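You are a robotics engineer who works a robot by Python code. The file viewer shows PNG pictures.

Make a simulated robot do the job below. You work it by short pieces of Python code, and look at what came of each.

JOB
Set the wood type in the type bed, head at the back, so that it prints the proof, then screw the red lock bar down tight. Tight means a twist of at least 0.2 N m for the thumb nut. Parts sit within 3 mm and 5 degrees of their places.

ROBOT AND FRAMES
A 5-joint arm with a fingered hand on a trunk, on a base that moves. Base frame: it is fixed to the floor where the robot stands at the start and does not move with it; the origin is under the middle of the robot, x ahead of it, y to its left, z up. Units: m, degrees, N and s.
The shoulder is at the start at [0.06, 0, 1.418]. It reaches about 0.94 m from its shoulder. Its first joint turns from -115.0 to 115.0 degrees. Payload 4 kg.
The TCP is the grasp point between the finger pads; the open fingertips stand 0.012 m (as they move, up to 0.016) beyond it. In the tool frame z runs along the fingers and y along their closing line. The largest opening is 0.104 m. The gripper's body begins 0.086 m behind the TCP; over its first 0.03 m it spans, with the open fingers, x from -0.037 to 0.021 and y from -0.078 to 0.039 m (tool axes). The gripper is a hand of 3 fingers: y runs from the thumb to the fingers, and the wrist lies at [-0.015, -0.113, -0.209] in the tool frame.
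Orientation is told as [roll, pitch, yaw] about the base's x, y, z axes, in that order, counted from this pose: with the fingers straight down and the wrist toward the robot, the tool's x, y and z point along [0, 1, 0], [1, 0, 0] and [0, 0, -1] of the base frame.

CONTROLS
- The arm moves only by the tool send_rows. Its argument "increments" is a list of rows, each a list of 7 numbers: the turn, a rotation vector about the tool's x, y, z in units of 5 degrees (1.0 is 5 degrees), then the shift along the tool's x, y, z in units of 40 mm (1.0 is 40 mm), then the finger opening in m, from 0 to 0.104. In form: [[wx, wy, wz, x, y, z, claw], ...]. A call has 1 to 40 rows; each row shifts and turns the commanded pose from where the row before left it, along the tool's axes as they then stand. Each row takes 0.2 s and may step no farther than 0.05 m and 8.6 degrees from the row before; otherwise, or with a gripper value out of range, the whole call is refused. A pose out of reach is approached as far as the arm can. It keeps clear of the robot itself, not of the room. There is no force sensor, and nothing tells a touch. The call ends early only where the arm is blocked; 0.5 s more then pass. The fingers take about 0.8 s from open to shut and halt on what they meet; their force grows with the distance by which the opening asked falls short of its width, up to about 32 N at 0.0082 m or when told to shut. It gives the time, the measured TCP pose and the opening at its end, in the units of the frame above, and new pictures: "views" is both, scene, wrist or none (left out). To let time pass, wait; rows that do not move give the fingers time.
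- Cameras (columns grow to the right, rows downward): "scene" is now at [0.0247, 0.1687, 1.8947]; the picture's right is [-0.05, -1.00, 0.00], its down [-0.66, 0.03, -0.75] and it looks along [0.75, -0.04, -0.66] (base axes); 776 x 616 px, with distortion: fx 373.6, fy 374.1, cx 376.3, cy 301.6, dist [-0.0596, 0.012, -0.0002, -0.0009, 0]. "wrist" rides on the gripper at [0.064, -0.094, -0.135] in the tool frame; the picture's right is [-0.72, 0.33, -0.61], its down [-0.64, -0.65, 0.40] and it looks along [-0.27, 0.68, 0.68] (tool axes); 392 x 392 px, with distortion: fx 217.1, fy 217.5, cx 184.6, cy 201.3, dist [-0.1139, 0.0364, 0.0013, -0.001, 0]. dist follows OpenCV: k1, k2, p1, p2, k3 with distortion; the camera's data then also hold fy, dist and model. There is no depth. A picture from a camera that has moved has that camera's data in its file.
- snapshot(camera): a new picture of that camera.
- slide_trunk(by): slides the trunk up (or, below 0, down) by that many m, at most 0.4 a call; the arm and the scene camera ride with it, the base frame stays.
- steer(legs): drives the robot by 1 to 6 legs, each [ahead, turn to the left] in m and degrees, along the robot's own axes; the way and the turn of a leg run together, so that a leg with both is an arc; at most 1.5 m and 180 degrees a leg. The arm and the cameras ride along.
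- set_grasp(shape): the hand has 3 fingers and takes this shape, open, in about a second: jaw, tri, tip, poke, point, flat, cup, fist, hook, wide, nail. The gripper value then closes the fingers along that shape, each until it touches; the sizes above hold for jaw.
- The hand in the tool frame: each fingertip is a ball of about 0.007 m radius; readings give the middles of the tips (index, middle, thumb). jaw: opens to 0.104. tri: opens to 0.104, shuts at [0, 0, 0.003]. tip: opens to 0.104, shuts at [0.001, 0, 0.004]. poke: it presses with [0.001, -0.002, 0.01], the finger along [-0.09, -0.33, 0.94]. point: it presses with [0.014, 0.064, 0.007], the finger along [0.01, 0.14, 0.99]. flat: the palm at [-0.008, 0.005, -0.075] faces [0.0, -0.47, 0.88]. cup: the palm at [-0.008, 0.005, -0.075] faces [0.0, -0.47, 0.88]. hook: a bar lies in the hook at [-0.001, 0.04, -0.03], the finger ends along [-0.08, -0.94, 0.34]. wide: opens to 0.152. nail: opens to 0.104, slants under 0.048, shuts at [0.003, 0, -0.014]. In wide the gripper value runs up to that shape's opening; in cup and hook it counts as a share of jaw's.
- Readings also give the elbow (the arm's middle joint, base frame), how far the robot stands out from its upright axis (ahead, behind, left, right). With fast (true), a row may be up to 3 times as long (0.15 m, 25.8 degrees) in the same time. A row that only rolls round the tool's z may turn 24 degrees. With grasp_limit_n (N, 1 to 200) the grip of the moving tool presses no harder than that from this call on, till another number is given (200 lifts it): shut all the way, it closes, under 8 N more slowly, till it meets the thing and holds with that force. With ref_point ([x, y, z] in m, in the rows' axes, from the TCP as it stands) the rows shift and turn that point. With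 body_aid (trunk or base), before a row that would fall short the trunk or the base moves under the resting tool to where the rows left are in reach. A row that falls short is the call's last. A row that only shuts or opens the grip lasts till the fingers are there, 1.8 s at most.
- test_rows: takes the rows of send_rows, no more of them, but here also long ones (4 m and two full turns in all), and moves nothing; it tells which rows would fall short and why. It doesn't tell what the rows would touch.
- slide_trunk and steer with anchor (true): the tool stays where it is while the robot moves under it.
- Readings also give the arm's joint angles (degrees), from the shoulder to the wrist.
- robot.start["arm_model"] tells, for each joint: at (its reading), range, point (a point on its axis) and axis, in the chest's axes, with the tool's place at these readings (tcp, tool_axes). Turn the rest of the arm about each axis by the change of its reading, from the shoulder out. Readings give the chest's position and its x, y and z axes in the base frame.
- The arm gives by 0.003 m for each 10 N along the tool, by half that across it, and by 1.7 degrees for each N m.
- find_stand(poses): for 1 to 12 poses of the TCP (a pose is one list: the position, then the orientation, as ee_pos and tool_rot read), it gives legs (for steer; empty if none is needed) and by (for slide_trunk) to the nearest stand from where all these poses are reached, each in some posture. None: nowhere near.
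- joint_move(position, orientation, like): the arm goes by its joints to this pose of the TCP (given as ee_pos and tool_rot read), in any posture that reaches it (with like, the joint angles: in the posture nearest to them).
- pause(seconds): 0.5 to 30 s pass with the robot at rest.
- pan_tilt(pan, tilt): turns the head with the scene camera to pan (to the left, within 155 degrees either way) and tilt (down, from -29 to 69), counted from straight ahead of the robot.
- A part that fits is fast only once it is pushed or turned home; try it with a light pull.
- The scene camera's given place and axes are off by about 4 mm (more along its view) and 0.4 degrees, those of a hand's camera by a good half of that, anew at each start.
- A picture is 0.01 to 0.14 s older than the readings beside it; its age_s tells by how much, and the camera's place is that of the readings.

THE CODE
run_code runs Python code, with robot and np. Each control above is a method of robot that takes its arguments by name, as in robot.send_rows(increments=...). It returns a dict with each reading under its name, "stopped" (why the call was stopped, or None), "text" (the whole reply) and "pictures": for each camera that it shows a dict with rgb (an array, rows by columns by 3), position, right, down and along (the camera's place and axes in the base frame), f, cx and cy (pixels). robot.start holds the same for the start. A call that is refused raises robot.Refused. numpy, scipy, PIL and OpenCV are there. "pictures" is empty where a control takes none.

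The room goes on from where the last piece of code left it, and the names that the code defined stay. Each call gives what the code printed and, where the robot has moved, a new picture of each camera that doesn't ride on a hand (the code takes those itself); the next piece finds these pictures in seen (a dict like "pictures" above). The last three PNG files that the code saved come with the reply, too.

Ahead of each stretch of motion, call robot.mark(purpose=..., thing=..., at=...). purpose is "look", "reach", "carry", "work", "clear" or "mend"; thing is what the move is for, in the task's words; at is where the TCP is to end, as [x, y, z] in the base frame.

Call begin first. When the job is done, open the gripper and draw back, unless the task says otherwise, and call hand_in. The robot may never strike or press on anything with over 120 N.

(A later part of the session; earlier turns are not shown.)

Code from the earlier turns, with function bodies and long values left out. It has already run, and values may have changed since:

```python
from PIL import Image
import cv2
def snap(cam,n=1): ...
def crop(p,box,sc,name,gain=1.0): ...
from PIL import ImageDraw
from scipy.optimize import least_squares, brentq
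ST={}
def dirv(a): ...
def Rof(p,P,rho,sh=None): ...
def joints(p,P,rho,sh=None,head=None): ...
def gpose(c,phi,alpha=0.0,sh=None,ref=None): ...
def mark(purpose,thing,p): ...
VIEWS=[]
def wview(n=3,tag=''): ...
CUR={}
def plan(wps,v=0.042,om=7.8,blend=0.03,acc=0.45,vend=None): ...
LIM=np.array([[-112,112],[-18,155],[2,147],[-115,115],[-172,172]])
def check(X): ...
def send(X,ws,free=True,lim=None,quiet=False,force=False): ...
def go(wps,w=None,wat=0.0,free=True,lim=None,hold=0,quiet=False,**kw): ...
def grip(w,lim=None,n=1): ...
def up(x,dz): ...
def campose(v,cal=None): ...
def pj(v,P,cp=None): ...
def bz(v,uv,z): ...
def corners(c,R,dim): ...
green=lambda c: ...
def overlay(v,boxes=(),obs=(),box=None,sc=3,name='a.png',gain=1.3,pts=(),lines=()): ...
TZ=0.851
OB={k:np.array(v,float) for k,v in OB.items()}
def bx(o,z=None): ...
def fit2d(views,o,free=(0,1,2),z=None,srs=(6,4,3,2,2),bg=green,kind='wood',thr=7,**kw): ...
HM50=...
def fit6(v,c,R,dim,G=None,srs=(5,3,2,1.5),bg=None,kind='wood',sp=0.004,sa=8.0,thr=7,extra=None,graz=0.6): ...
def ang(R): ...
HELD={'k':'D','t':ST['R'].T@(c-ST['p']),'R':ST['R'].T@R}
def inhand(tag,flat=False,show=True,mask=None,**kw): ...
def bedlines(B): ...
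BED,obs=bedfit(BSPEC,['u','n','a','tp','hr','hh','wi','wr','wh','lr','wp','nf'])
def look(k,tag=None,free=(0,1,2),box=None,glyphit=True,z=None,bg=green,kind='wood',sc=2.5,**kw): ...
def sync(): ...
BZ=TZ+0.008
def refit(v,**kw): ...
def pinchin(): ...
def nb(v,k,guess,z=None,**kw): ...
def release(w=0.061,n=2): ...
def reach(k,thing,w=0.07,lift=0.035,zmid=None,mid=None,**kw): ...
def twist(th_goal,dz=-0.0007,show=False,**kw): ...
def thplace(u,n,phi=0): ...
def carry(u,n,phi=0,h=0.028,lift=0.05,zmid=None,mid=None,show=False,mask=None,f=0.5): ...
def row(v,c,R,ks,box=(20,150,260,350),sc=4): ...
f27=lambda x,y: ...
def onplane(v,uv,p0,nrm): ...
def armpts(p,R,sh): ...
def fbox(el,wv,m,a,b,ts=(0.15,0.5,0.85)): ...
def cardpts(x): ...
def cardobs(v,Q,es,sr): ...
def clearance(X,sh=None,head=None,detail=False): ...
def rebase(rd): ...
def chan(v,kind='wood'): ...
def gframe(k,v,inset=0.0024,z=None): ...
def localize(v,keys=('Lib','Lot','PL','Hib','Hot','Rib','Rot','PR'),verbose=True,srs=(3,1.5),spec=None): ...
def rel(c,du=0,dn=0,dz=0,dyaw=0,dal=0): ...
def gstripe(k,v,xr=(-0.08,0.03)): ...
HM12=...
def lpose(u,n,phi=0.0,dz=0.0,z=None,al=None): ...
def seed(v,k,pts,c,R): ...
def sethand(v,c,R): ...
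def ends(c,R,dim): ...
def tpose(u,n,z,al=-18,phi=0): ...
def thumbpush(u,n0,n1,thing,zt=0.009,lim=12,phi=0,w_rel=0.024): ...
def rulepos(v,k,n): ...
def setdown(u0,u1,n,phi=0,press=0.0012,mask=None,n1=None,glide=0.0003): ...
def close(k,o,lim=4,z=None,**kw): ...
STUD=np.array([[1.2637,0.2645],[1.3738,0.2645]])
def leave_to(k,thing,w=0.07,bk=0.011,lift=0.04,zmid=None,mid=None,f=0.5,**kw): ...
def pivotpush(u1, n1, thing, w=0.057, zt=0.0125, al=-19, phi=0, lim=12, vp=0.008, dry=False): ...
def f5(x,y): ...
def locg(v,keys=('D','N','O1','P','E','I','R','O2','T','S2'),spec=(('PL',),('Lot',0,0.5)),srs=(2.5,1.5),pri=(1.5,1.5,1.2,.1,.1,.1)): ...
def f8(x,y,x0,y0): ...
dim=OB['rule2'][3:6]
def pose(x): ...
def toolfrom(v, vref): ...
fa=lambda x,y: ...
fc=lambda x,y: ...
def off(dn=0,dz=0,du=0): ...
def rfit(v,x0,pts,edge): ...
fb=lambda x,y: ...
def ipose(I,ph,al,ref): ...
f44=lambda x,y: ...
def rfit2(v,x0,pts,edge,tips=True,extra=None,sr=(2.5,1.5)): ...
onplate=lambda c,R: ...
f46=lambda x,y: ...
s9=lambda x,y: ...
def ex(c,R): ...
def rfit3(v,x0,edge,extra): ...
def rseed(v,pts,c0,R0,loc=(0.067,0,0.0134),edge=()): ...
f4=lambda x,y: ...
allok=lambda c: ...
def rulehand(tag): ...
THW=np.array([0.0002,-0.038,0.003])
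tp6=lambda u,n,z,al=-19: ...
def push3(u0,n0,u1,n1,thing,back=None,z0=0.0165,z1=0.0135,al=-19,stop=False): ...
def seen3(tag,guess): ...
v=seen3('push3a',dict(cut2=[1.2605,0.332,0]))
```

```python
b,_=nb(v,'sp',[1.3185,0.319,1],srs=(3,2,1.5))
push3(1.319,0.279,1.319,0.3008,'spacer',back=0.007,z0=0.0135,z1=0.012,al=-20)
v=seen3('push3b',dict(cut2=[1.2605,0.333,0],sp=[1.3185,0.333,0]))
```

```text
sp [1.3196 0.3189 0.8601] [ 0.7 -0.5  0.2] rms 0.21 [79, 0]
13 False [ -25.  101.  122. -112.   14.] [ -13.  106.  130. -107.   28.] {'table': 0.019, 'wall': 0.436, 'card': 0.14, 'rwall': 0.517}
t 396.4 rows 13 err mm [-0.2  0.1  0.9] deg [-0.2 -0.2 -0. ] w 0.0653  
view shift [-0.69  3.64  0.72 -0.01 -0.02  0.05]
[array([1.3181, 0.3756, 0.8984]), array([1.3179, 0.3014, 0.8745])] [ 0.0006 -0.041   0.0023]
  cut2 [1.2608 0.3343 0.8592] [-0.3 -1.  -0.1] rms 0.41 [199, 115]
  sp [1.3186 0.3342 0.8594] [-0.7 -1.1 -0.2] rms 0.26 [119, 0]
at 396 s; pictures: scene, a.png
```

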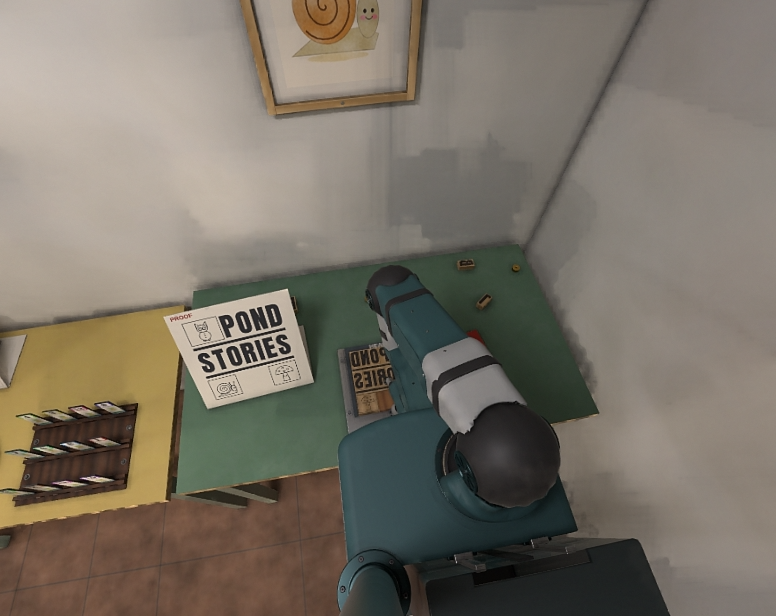

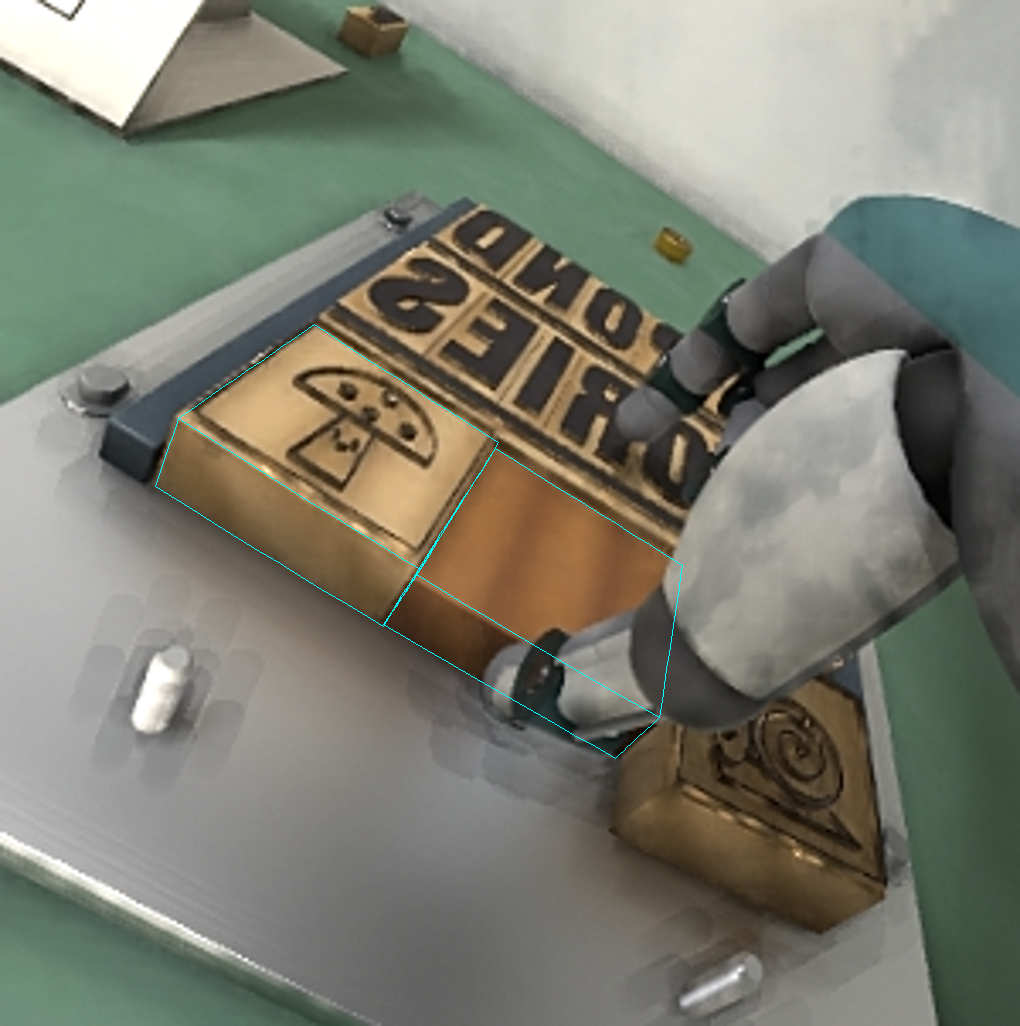

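```python
b,_=nb(v,'cut3',[1.377,0.318,1],srs=(3,2,1.5))
push3(1.388,0.2775,1.382,0.3008,'snail cut',back=0.007,z0=0.0155,z1=0.0135,al=-18)
v=seen3('push3c',dict(sp=[1.3185,0.333,0],cut3=[1.377,0.333,0]))
```

```text
cut3 [1.3775 0.3174 0.8605] [ 1.2  0.3 -0.1] rms 0.34 [111, 48]
13 False [ -13.  101.  125. -110.   -2.] [   0.  104.  133. -104.   14.] {'table': 0.021, 'wall': 0.434, 'card': 0.201, 'rwall': 0.503}
t 399.5 rows 13 err mm [-1.  -0.6  1.2] deg [-0.1 -0.1  0.1] w 0.062  
view shift [-0.17  4.02  0.01 -0.03 -0.09  0.06]
[array([1.3813, 0.3761, 0.897 ]), array([1.3815, 0.3023, 0.875 ])] [-0.0004 -0.0401  0.0031]
  sp [1.3179 0.3353 0.8589] [ 0.  -0.9  0. ] rms 0.12 [242, 0]
  cut3 [1.3768 0.3346 0.8594] [-0.6 -0.6 -0.2] rms 0.25 [119, 99]
at 399 s; pictures: scene, a.png
```

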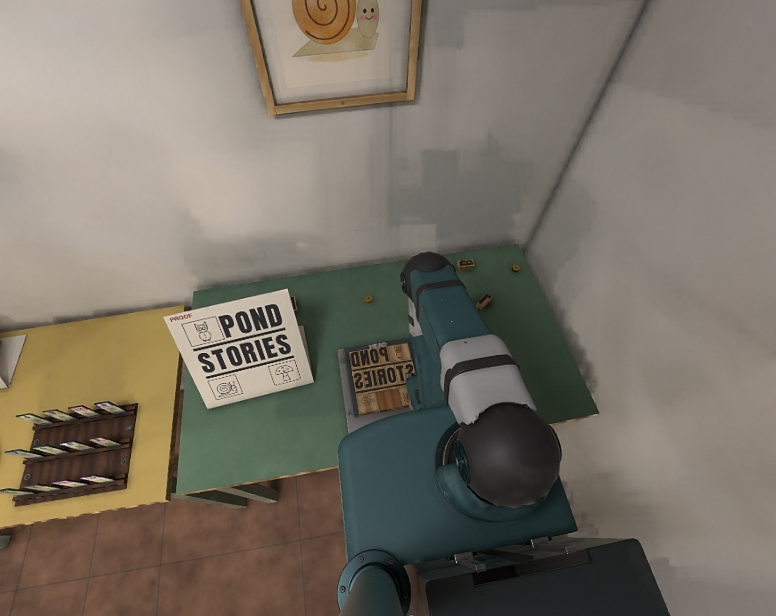

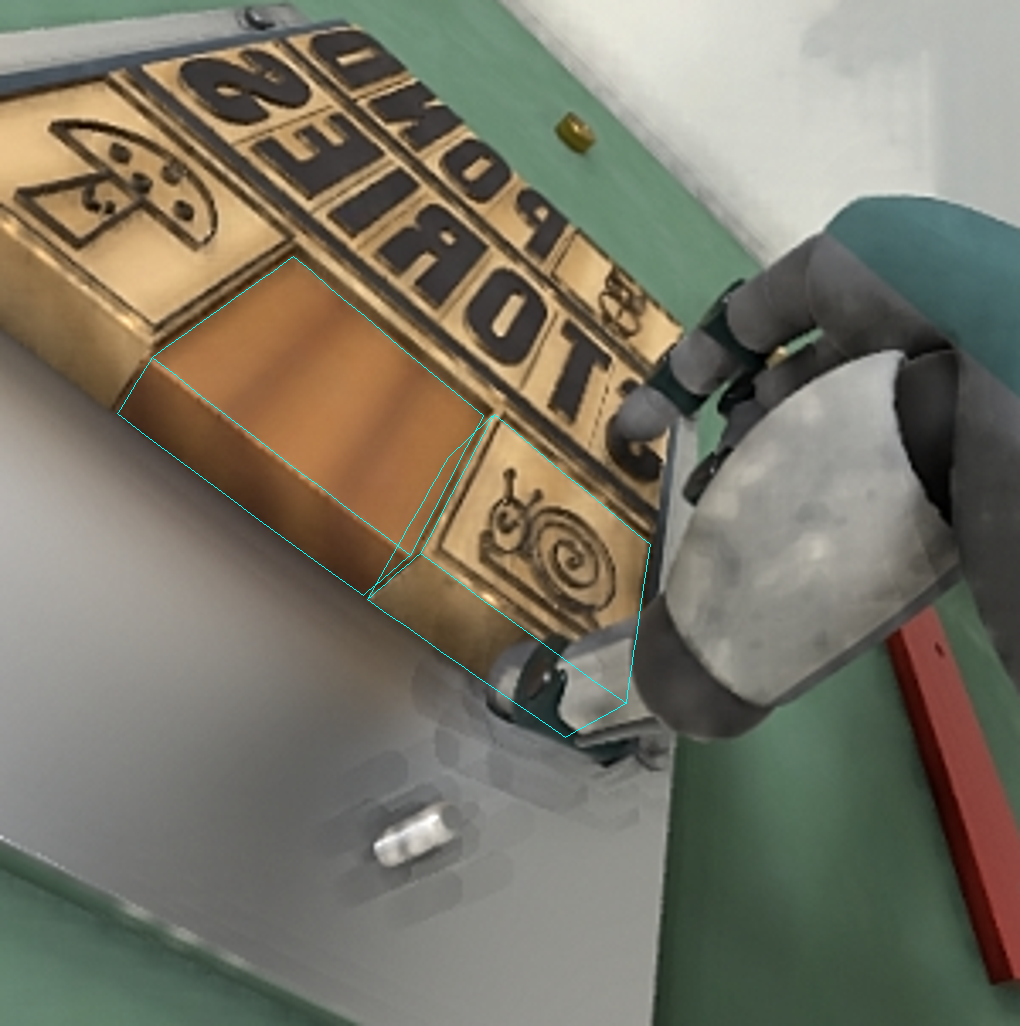

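```python
byt={v['tag']:v for v in VIEWS}
TS=['mend9','mend12','mend16','mend17','mend19','mend20','rule2h2','rule2h4','push3a','push3b','push3c']
def cyl(c,r,z0,z1,n=24):
    t=np.linspace(0,2*np.pi,n+1); L=[]
    for z in (z0,z1):
        P=np.c_[c[0]+r*np.cos(t),c[1]+r*np.sin(t),np.full(n+1,z)]; L+=list(zip(P[:-1],P[1:]))
    return L
def studsheet(ST_,r,h,name='a.png',ts=TS,lines=True):
    ims=[];info=[]
    for t in ts:
        vv=byt[t]
        for i,s in enumerate(ST_):
            x,y=pj(vv,[*s,BZ+h/2])[0]
            if 8<x<384 and 8<y<384:
                x,y=int(round(x)),int(round(y)); im=overlay(vv,lines=cyl(s,r,BZ,BZ+h) if lines else [],box=(x-20,y-20,x+20,y+20),sc=6,name=None,gain=1.2); ImageDraw.Draw(im).text((2,2),'%s %d (%d,%d)'%(t,i,x-20,y-20),fill='red'); ims.append(im)
    o=Image.new('RGB',(240*5,240*((len(ims)+4)//5)))
    for k,im in enumerate(ims): o.paste(im,(240*(k%5),240*(k//5)))
    o.save(name)
studsheet(STUD+[0,0.0025],0.003,0.019)
```

```text
at 399 s; pictures: a.png
```

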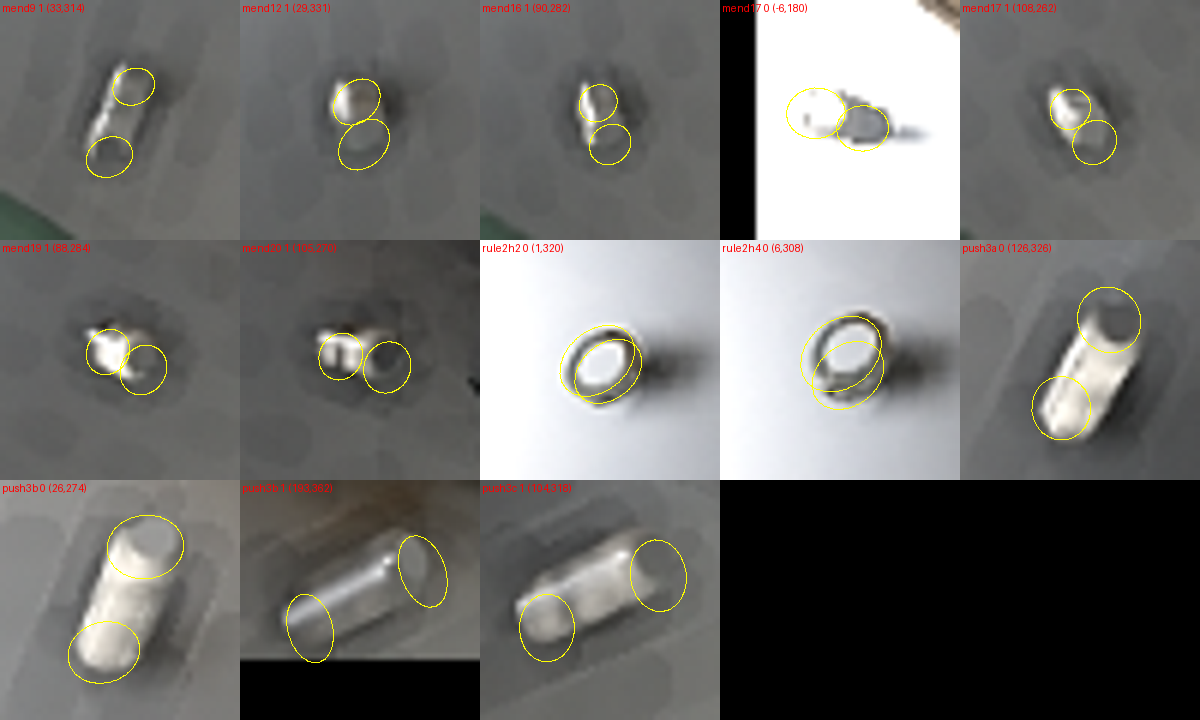

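```python
obsS=[(0,1,'rule2h2',(20.67,340.5)),(0,1,'rule2h4',(27.17,325.67)),(0,1,'push3a',(151.7,339.2)),(0,0,'push3a',(143.5,353.8)),(0,1,'push3b',(51,283.5)),(0,0,'push3b',(43.5,301)),(0,0,'mend17',(17.2,200)),
(1,1,'mend9',(50.8,340.2)),(1,0,'mend9',(53.8,327.7)),(1,1,'push3b',(221.2,375.7)),(1,0,'push3b',(203.3,385.2)),(1,1,'push3c',(131,330.5)),(1,0,'push3c',(114.3,338)),(1,0,'mend12',(47.2,347.5)),(1,1,'mend12',(48.2,353)),(1,0,'mend19',(105.5,301.8)),(1,1,'mend19',(110,303.5)),(1,0,'mend20',(121.8,288.3)),(1,1,'mend20',(128.5,288.7))]
so=least_squares(lambda x:np.concatenate([pj(byt[t],[x[2*i],x[2*i+1],BZ+h*x[4]])[0]-p for i,h,t,p in obsS]),[1.264,0.267,1.373,0.267,0.018],loss='soft_l1',f_scale=0.5,x_scale=1e-3); print(so.x,so.fun.round(1))
# views of the bar
for v_ in VIEWS:
    c=np.r_[OB['bar'][:2],TZ+0.005]; cp=campose(v_); C=corners(*bx(OB['bar'])); uv=pj(v_,C); d=np.linalg.norm(c-cp[0])
    if d<0.34 and (uv>2).all() and (uv<390).all() and (((C-cp[0])@cp[1])[:,2]>0.02).all(): print(v_['id'],v_['tag'],uv.min(0).round(),uv.max(0).round(),round(d,3),round((cp[0][2]-c[2])/d,2))
```

```text
[1.264  0.2674 1.3729 0.2674 0.0186] [ 0.5 -1.4 -0.3  0.3 -0.7 -0.6 -0.4 -0.8 -0.3  1.2  0.4  0.9  0.8  0.8 -0.4 -1.7  0.6 -0.6  0.2 -0.2 -0.2 -0.3  0.8  1.6 -0.6  2.7  0.3 -1.   0.5  0.3 -0.6
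 -0.6  0.7  0.5 -1.1 -0.4 -0.3  0.8]
1 home [ 99. 197.] [181. 305.] 0.321 0.55
10 preN [56. 94.] [175. 186.] 0.318 0.62
11 Nheld [56. 66.] [187. 163.] 0.293 0.53
65 preS1 [197. 221.] [237. 362.] 0.31 0.56
67 S1tw [212. 160.] [319. 294.] 0.277 0.57
at 399 s; pictures: none, as the robot has not moved
```

```python
STUD=np.array([[1.264,0.2674],[1.3729,0.2674]]); SH=0.0186
vb=[VIEWS[i] for i in (1,10,11,67)]
ob,obs,e=fit2d(vb,OB['bar'],free=(0,1,2,3,4,5),kind='red',graz=0.2); print(ob,e)
ims=[]
for v_ in vb+[byt['presp'],byt['mend9'],byt['mend12']]:
    o1,_,e1=fit2d([v_],ob,free=(0,1,2),kind='red',graz=0.2); print(v_['tag'],o1[:3],e1)
    c,R,dm=bx(o1); xs=np.arange(-0.09,0.09,0.0002); ys=np.arange(0.03,-0.03,-0.0002); xx,yy=np.meshgrid(xs,ys)
    m=pj(v_,c+np.stack([xx,yy,np.full_like(xx,ob[5])],-1).reshape(-1,3)@R.T).reshape(*xx.shape,2).astype(np.float32)
    ims.append(Image.fromarray(np.clip(cv2.remap(v_['rgbf'].astype(np.float32),m[...,0],m[...,1],cv2.INTER_CUBIC)*1.5,0,255).astype(np.uint8)))
o=Image.new('RGB',(900,300*4))
for k,i in enumerate((1,2,4,5)): o.paste(ims[i],(0,300*k))
o.save('a.png')
```

```text
[  1.6169   0.4154 -79.082    0.1787   0.061    0.002 ] 0.16276865739910448
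home [  1.6172   0.4156 -79.2809] 0.324397786670112
preN [  1.617    0.4155 -79.1211] 0.050833959322837456
Nheld [  1.615   0.415 -78.928] 0.33796719147639537
S1tw [  1.6174   0.4131 -79.1025] 0.11502821095970721
presp [  1.6127   0.4129 -79.1845] 0.056496596902733835
mend9 [  1.6157   0.4121 -78.6358] 0.40591359320658355
mend12 [  1.6162   0.4122 -78.7145] 0.311913386868474
at 399 s; pictures: a.png
```

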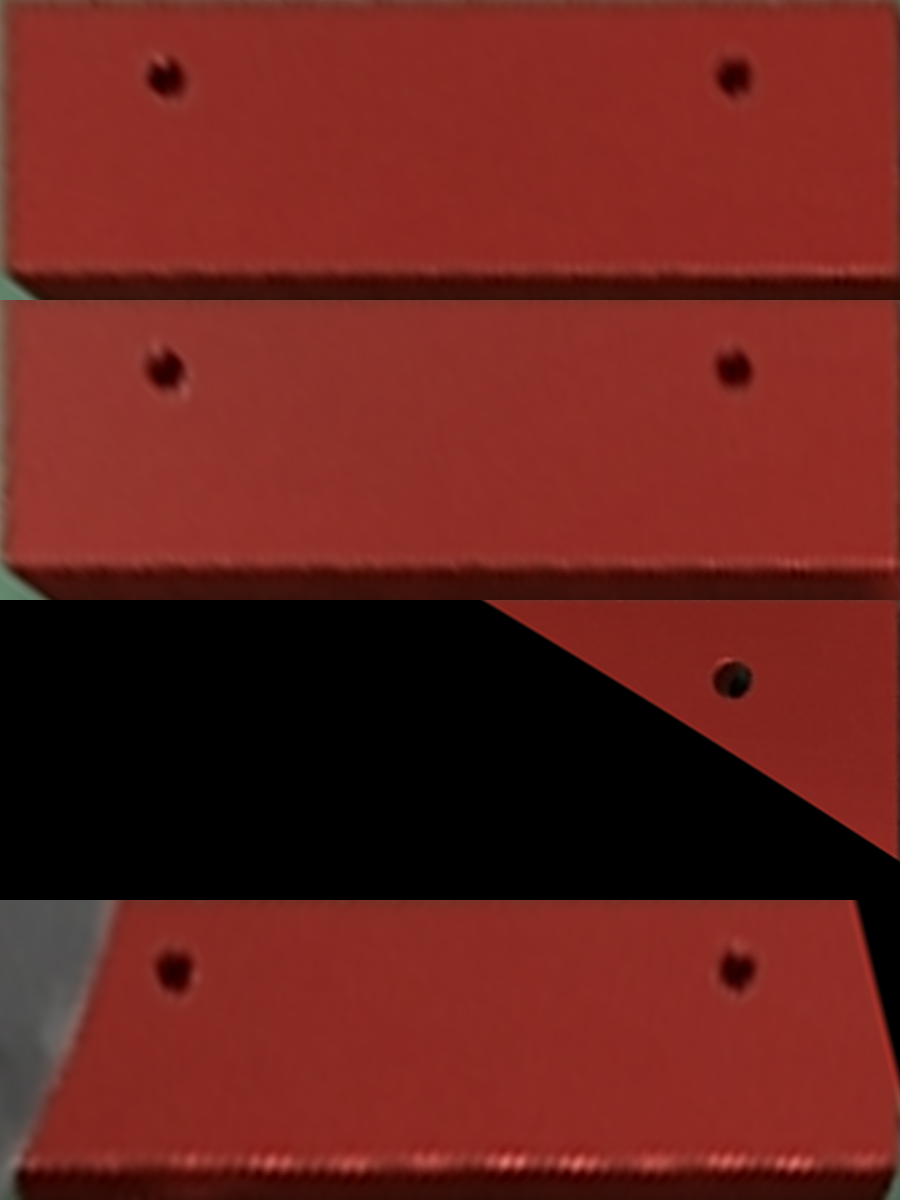

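```python
o=OB['bar'].copy(); o[3:]=[0.1712,0.052,0.0095]
ob,obs,e=fit2d([VIEWS[10],VIEWS[67],byt['mend9'],byt['mend12'],byt['presp']],o,free=(0,1,2,3,4),kind='red',graz=0.2); print(ob,e)
print(LIM)
sh0=ST['sh'].copy()
for fw in (-0.1,-0.05,0,0.05,0.1,0.15,0.18):
    sh=sh0+fw*dirv(ST['head'])
    out=[]
    for nm,c,ph in (('pickN',[1.612,0.41,TZ+0.007],-79),('pickF',[1.612,0.41,TZ+0.007],101),('placeN',[1.3185,0.278,BZ+0.025],0),('placeF',[1.3185,0.278,BZ+0.025],180)):
        try:
            g,th=gpose(c,ph,0,sh); j,L=joints(g[:3],g[3],g[4],sh); out.append('%s %.0f %s'%(nm,th,j.round().astype(int).tolist()))
        except Exception as e_: out.append(nm+' -')
    print(fw,' | '.join(out))
```

```text
[  1.6118   0.4092 -78.5468   0.1718   0.0517   0.0095] 0.36732124307535846
[[-112  112]
 [ -18  155]
 [   2  147]
 [-115  115]
 [-172  172]]
-0.1 pickN 54 [30, 100, 95, -77, 66] | pickF - | placeN 7 [-11, 84, 127, -69, 12] | placeF 16 [-21, 82, 89, 49, -155]
-0.05 pickN 46 [34, 97, 104, -77, 60] | pickF - | placeN 9 [-13, 89, 132, -78, 15] | placeF 20 [-26, 81, 96, 44, -149]
code180:10: RuntimeWarning: invalid value encountered in cast
  g,th=gpose(c,ph,0,sh); j,L=joints(g[:3],g[3],g[4],sh); out.append('%s %.0f %s'%(nm,th,j.round().astype(int).tolist()))
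0 pickN 39 [38, 95, 111, -78, 53] | pickF 72 [26, -9223372036854775808, -9223372036854775808, -9223372036854775808, -101] | placeN 11 [-16, 95, 134, -88, 18] | placeF 28 [-33, 83, 100, 42, -139]
0.05 pickN 32 [42, 94, 116, -78, 46] | pickF 57 [29, -9223372036854775808, -9223372036854775808, -9223372036854775808, -111] | placeN 14 [-20, 103, 135, -98, 23] | placeF 44 [-44, 89, 95, 50, -122]
0.1 pickN 25 [48, 94, 121, -79, 38] | pickF 46 [34, 103, 52, 81, -120] | placeN 20 [-26, 113, 134, -109, 31] | placeF -
0.15 pickN 18 [55, 94, 125, -80, 29] | pickF 35 [40, 93, 76, 61, -131] | placeN 33 [-37, 126, 128, -122, 47] | placeF -
0.18 pickN 14 [60, 95, 126, -80, 22] | pickF 29 [45, 89, 85, 51, -138] | placeN 58 [-50, 141, 110, -137, 70] | placeF -
at 399 s; pictures: none, as the robot has not moved
```

```python
OB['bar']=ob.copy(); OB['bar'][3:]=[0.1715,0.052,0.0095]; OB['bar'][2]=-78.8
HY=0.0125; HX=0.0545
def fakeview(x):
    f=dict(v); f.pop('d',None); f['tp']=x[:3]; f['tR']=Rof(x[:3],x[3],x[4]); return f
for al in (0,8):
    g,th=gpose([1.3185,0.280,BZ+0.032],180,al); f=fakeview(g); print(al,th,g,joints(g[:3],g[3],g[4])[0].round(),clearance(g,detail=True),campose(f)[0])
hv=byt['cut3hover']; f['rgbf']=np.where(HM50[...,None]>0,90,200)*np.ones((392,392,3)); f['rgb']=f['rgbf']
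overlay(f,[bx([1.3185,0.280,180,*OB['bar'][3:]],BZ+0.025),bx([1.2605,0.333,0,*OB['cut2'][3:]],BZ),bx([1.3185,0.333,0,*OB['sp'][3:]],BZ),bx([1.377,0.333,0,*OB['cut3'][3:]],BZ)],lines=list(bedlines(BED).values())+sum([cyl(s,0.003,BZ,BZ+SH)+cyl(s,0.0035,BZ+0.025,BZ+0.0345) for s in STUD],[]),sc=2.5,gain=1)
g,th=gpose([*OB['bar'][:2],TZ+0.007],OB['bar'][2]); print(th,g,clearance(g,detail=True))
```

```text
0 27.161236573101522 [   1.3167    0.278     0.8958   81.7224 -139.5514] [ -33.   82.  101.   42. -140.] {'table': 0.035, 'wall': 0.389, 'card': 0.127, 'rwall': 0.61, 'body,wrist,cam,fore': [0.152, 0.127, 0.222, 0.146]} [1.3119 0.3709 1.0439]
8 21.905091991283353 [   1.317     0.2776    0.8957   72.1659 -140.0965] [ -33.   78.  110.   28. -140.] {'table': 0.029, 'wall': 0.417, 'card': 0.166, 'rwall': 0.596, 'body,wrist,cam,fore': [0.181, 0.166, 0.249, 0.183]} [1.3257 0.3491 1.055 ]
38.45771339882675 [  1.6142   0.4073   0.8618 -14.2911  52.8473] {'table': -0.002, 'wall': 0.394, 'card': 0.412, 'rwall': 0.261, 'body,wrist,cam,fore': [0.439, 0.433, 0.412, 0.447]}
at 399 s; pictures: a.png
```

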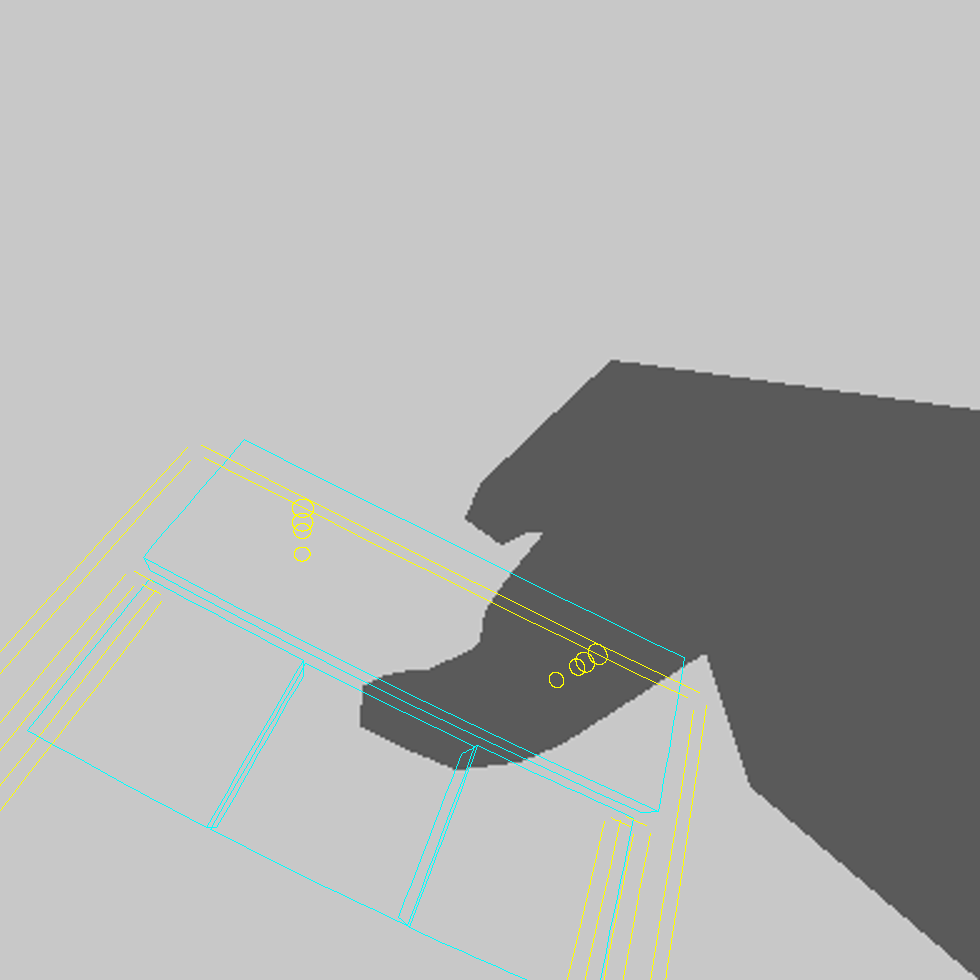

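```python
leave_to('bar','red lock bar',bk=0.007,lift=0.04,w=0.068,gh=0.007,h=0.035,back=0.0,zmid=0.935)
v,o2=look('bar',kind='red',sc=2.5)
S7=snap('scene',8); crop(S7,(330,330,440,440),9,'b.png',1.5)
```

```text
theta 38.5 {'table': 0.033, 'wall': 0.394, 'card': 0.307, 'rwall': 0.261} 15 False
t 403.5 rows 15 err mm [-1.   2.1 -0.1] deg [0.  0.1 0.1] w 0.069  
bar was [  1.6118   0.4092 -78.8   ] now [  1.6142   0.4089 -79.4119   0.1715   0.052    0.0095] n 116 rms 0.34
at 404 s; pictures: scene, a.png, b.png
```

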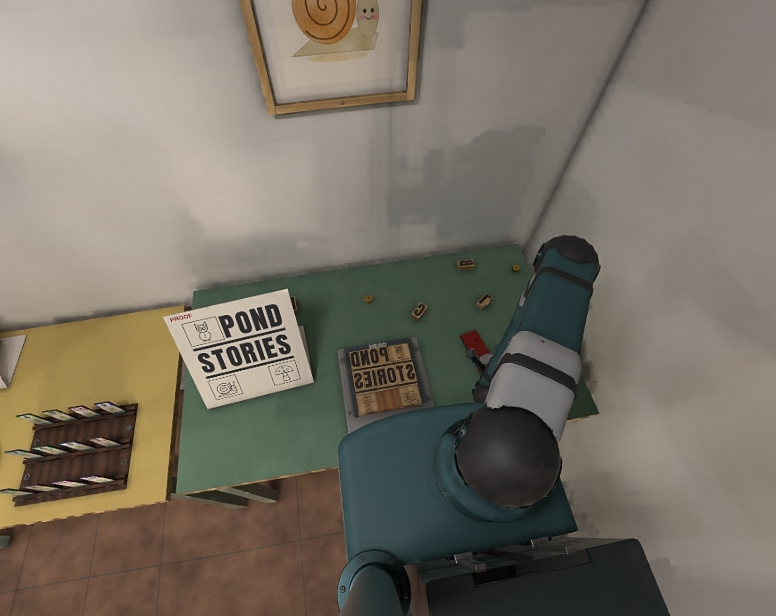

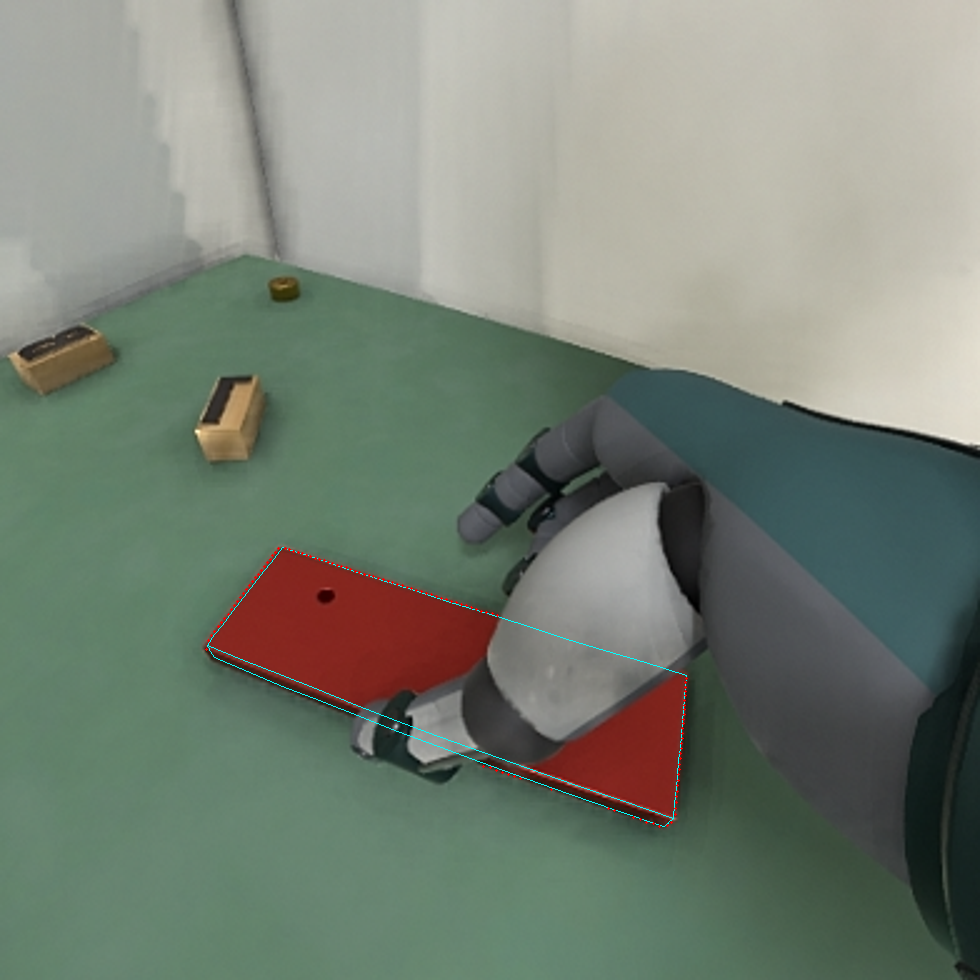

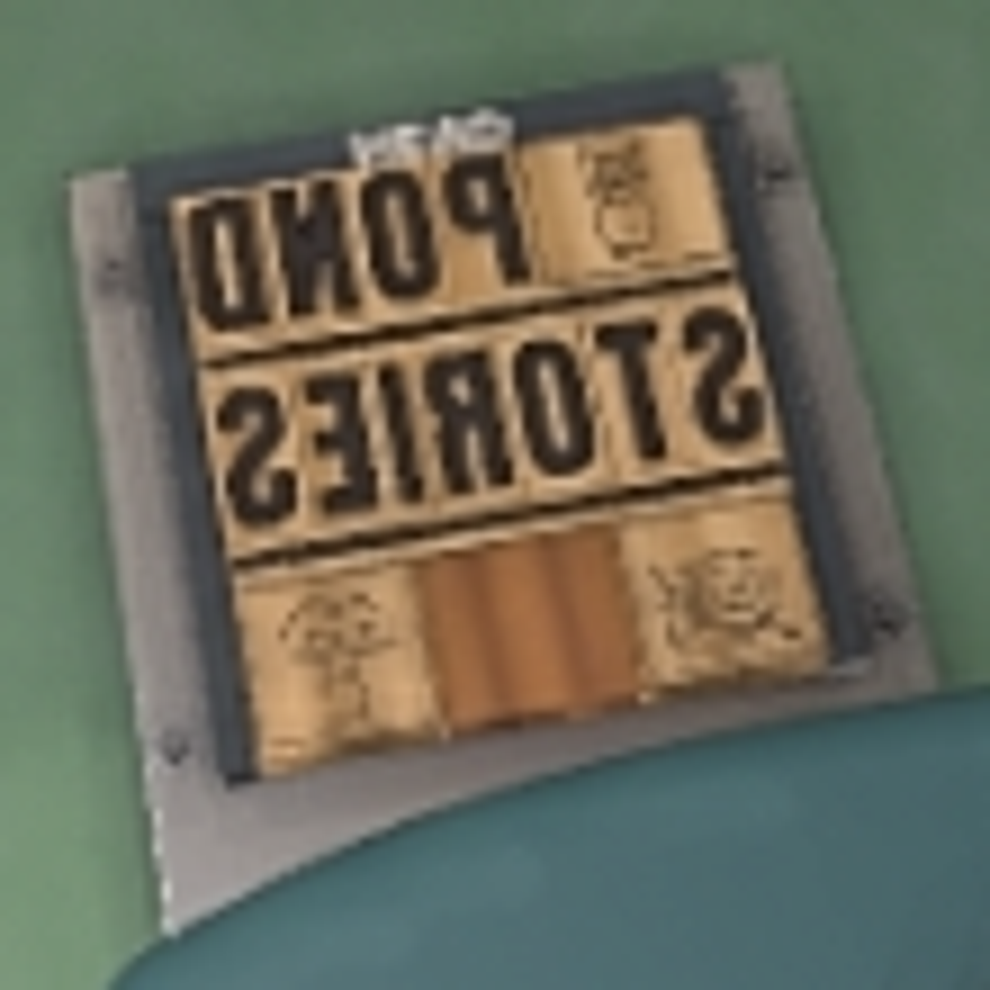

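```python
c,R,obs,e,sd=fit6(v,*bx(o2),kind='red',bg=green,sp=[0.003,0.003,0.004],sa=[0.3,0.3,3],graz=0.2); print(c,ang(R),e,sd)
o5,obs5,e5=fit2d([v],o2,free=(0,1,2,3,4),kind='red',graz=0.2); print(o5,e5)
hl=sum([cyl((c+R@[sx*HX,HY,0])[:2],0.0035,c[2]+0.0095,c[2]+0.0095) for sx in(-1,1)],[])
overlay(v,[(c,R,OB['bar'][3:6])],lines=hl,box=(75,205,175,295),sc=10,name='a.png',gain=2)
overlay(v,[],box=(195,255,285,345),sc=10,name='b.png',gain=2)
```

```text
[1.6136 0.4089 0.8534] [-79.1986   0.2172   0.0447] 0.08026239628334397 [0.1338 0.088  0.1781 0.2212 0.2417 0.1059]
[  1.6141   0.4092 -79.0959   0.1724   0.0527   0.0095] 0.07514871431825977
at 404 s; pictures: a.png, b.png
```

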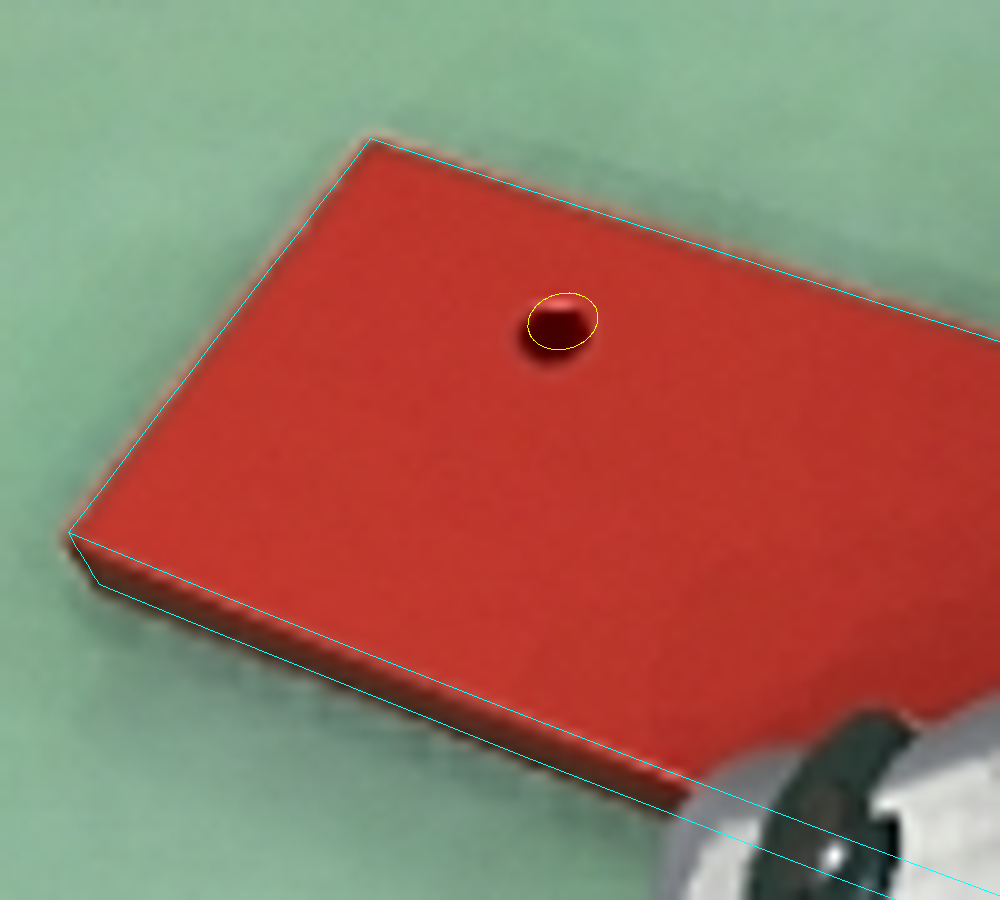

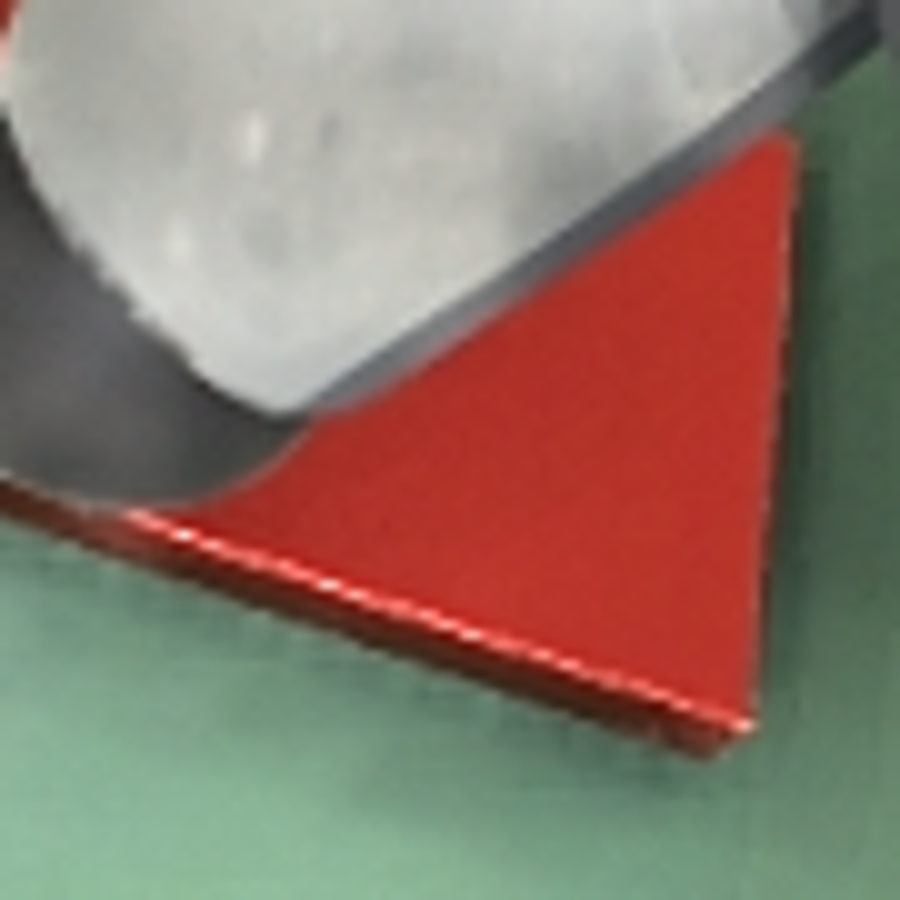

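```python
o=o2.copy(); o[5]=0.008
o5,obs5,e5=fit2d([v,VIEWS[10],VIEWS[67]],o,free=(0,1,2,3,4),kind='red',graz=0.2); print(o5,e5)
o5,obs5,e5=fit2d([v],o,free=(0,1,2,3,4),kind='red',graz=0.2); print(o5,e5)
OB['bar']=np.r_[o5[:3],0.172,0.0535,0.008]; db=OB['bar'][3:6]
c,R,obs,e,sd=fit6(v,*bx(OB['bar']),kind='red',bg=green,sp=[0.003,0.003,0.004],sa=[0.3,0.3,3],graz=0.2); print(c,ang(R),e,sd)
hp=bz(v,[(75+55.5-0.5,205+33-0.5)],c[2]+0.008)[0]; print('hole local',R.T@(hp-c))
OB['bar'][:3]=[c[0],c[1],ang(R)[0]]; zb=c[2]
g,th=gpose([c[0],c[1],zb+0.0045],ang(R)[0],-0.7); print(th)
go([up(g,0.012),g],v=[0.014,0.005],blend=0.004,free=False)
for i in (0,2): print(((R.T@(ST['p']+ST['R']@ST['tips'][i]-c))*1e3).round(1),ST['tips'][i])
```

```text
[  1.6145   0.4096 -79.0998   0.174    0.0538   0.008 ] 0.09479036538449023
[  1.6145   0.4096 -79.0952   0.1739   0.0537   0.008 ] 0.09309870734565874
[1.6137 0.4091 0.8542] [-79.0551  -0.3837   0.015 ] 0.13113831608969673 [0.1359 0.0843 0.1747 0.1997 0.2361 0.0988]
hole local [-0.0549  0.0116  0.0081]
39.04845140483627
t 405.4 rows 7 err mm [ 0.2 -0.7 -0.4] deg [-0.4  0.1  0.3] w 0.0694  
[-0.2 43.4  4.6] [0.0008 0.0414 0.0039]
[  0.5 -39.2   4.8] [ 0.0015 -0.0412  0.0025]
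at 405 s; pictures: scene
```

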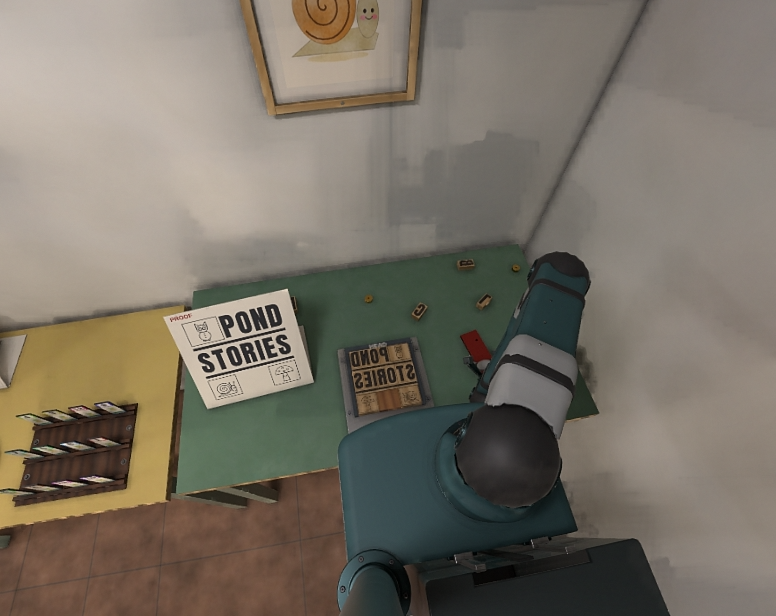

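```python
grip(0.0,lim=12)
HELD.update(k='bar',t=ST['R'].T@(c-ST['p']),R=ST['R'].T@R)
def barhand(tag,**kw):
    kw.setdefault('sp',[0.003,0.003,0.002]); kw.setdefault('sa',[3,5,3])
    v,c,R=inhand(tag,kind='red',show=False,graz=0.2,**kw)
    print('tips local',[((R.T@(ST['p']+ST['R']@ST['tips'][i]-c))*1e3).round(1) for i in (0,2)],ST['tips'][[0,2]].tolist()); return v,c,R
HX,HY=0.0545,0.0116
holes=lambda c,R,z=0.008:sum([[(c+R@a,c+R@b) for a,b in cyl((sx*HX,HY),0.0035,z,z)] for sx in(-1,1)],[])
v,c,R=barhand('barheld',bg=green)
overlay(v,[(c,R,db)],lines=holes(c,R),box=(40,150,320,370),sc=3.8,name='a.png',gain=1.6)
```

```text
grip t 406.3 w 0.0572 tips [-0.0003, 0.0341, 0.0039] [0.0016, -0.0371, 0.0026] dp [ 0.3 -0.7 -0.3]
bar at [1.6145 0.4078 0.8531] yaw,tilts [-78.9  -0.3   0.1] rms 0.06 n [199, 0] sd [0.2 0.1 0.2 0.2 0.3 0.2] pinch in block [-0.6 -0.4  5.3]
tips local [array([-0.6, 35.7,  4.9]), array([ -1.1, -35.5,   6.1])] [[-0.0003, 0.0341, 0.0039], [0.0016, -0.0371, 0.0026]]
at 406 s; pictures: scene, a.png
```

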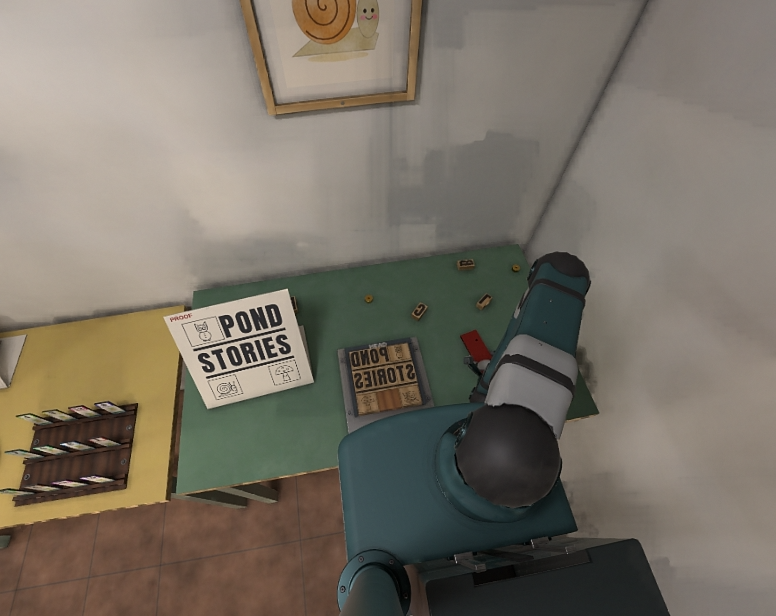

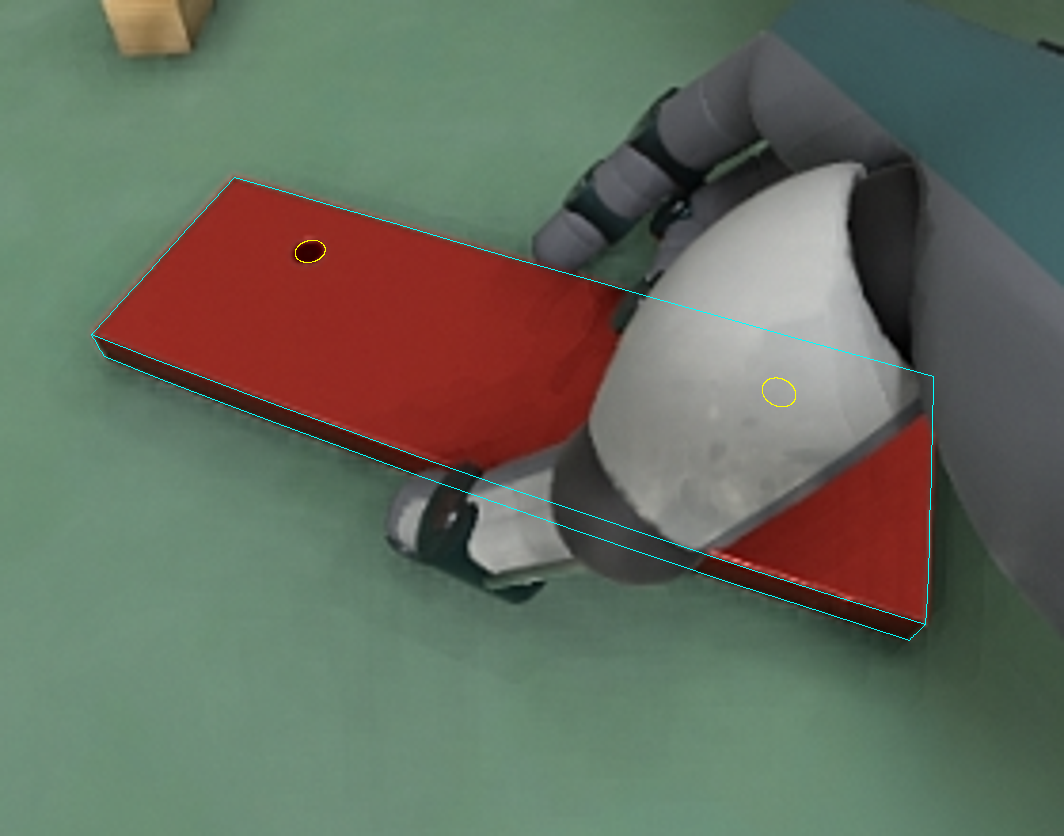

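```python
rd=send(np.array([off(0,0.0006)]*3),[0.0]*3,free=False)
print(ST['tips'][[0,2]].tolist())
v,c,R=barhand('barheld2',bg=green)
overlay(v,[(c,R,db)],lines=holes(c,R),box=(40,150,320,370),sc=3.8,name='a.png',gain=1.6)
```

```text
t 407.4 rows 3 err mm [ 0.5 -0.5 -0.6] deg [-0.4  0.1  0.2] w 0.0476  
[[0.0001, 0.029, 0.0041], [0.0013, -0.0346, 0.0029]]
bar at [1.6132 0.4076 0.8531] yaw,tilts [-78.7  -0.2   0.1] rms 0.07 n [200, 0] sd [0.2 0.1 0.2 0.2 0.3 0.2] pinch in block [-0.8  1.2  5.6]
tips local [array([-1. , 32.2,  5.3]), array([ -1.4, -31.4,   6.1])] [[0.0001, 0.029, 0.0041], [0.0013, -0.0346, 0.0029]]
at 407 s; pictures: scene, a.png
```

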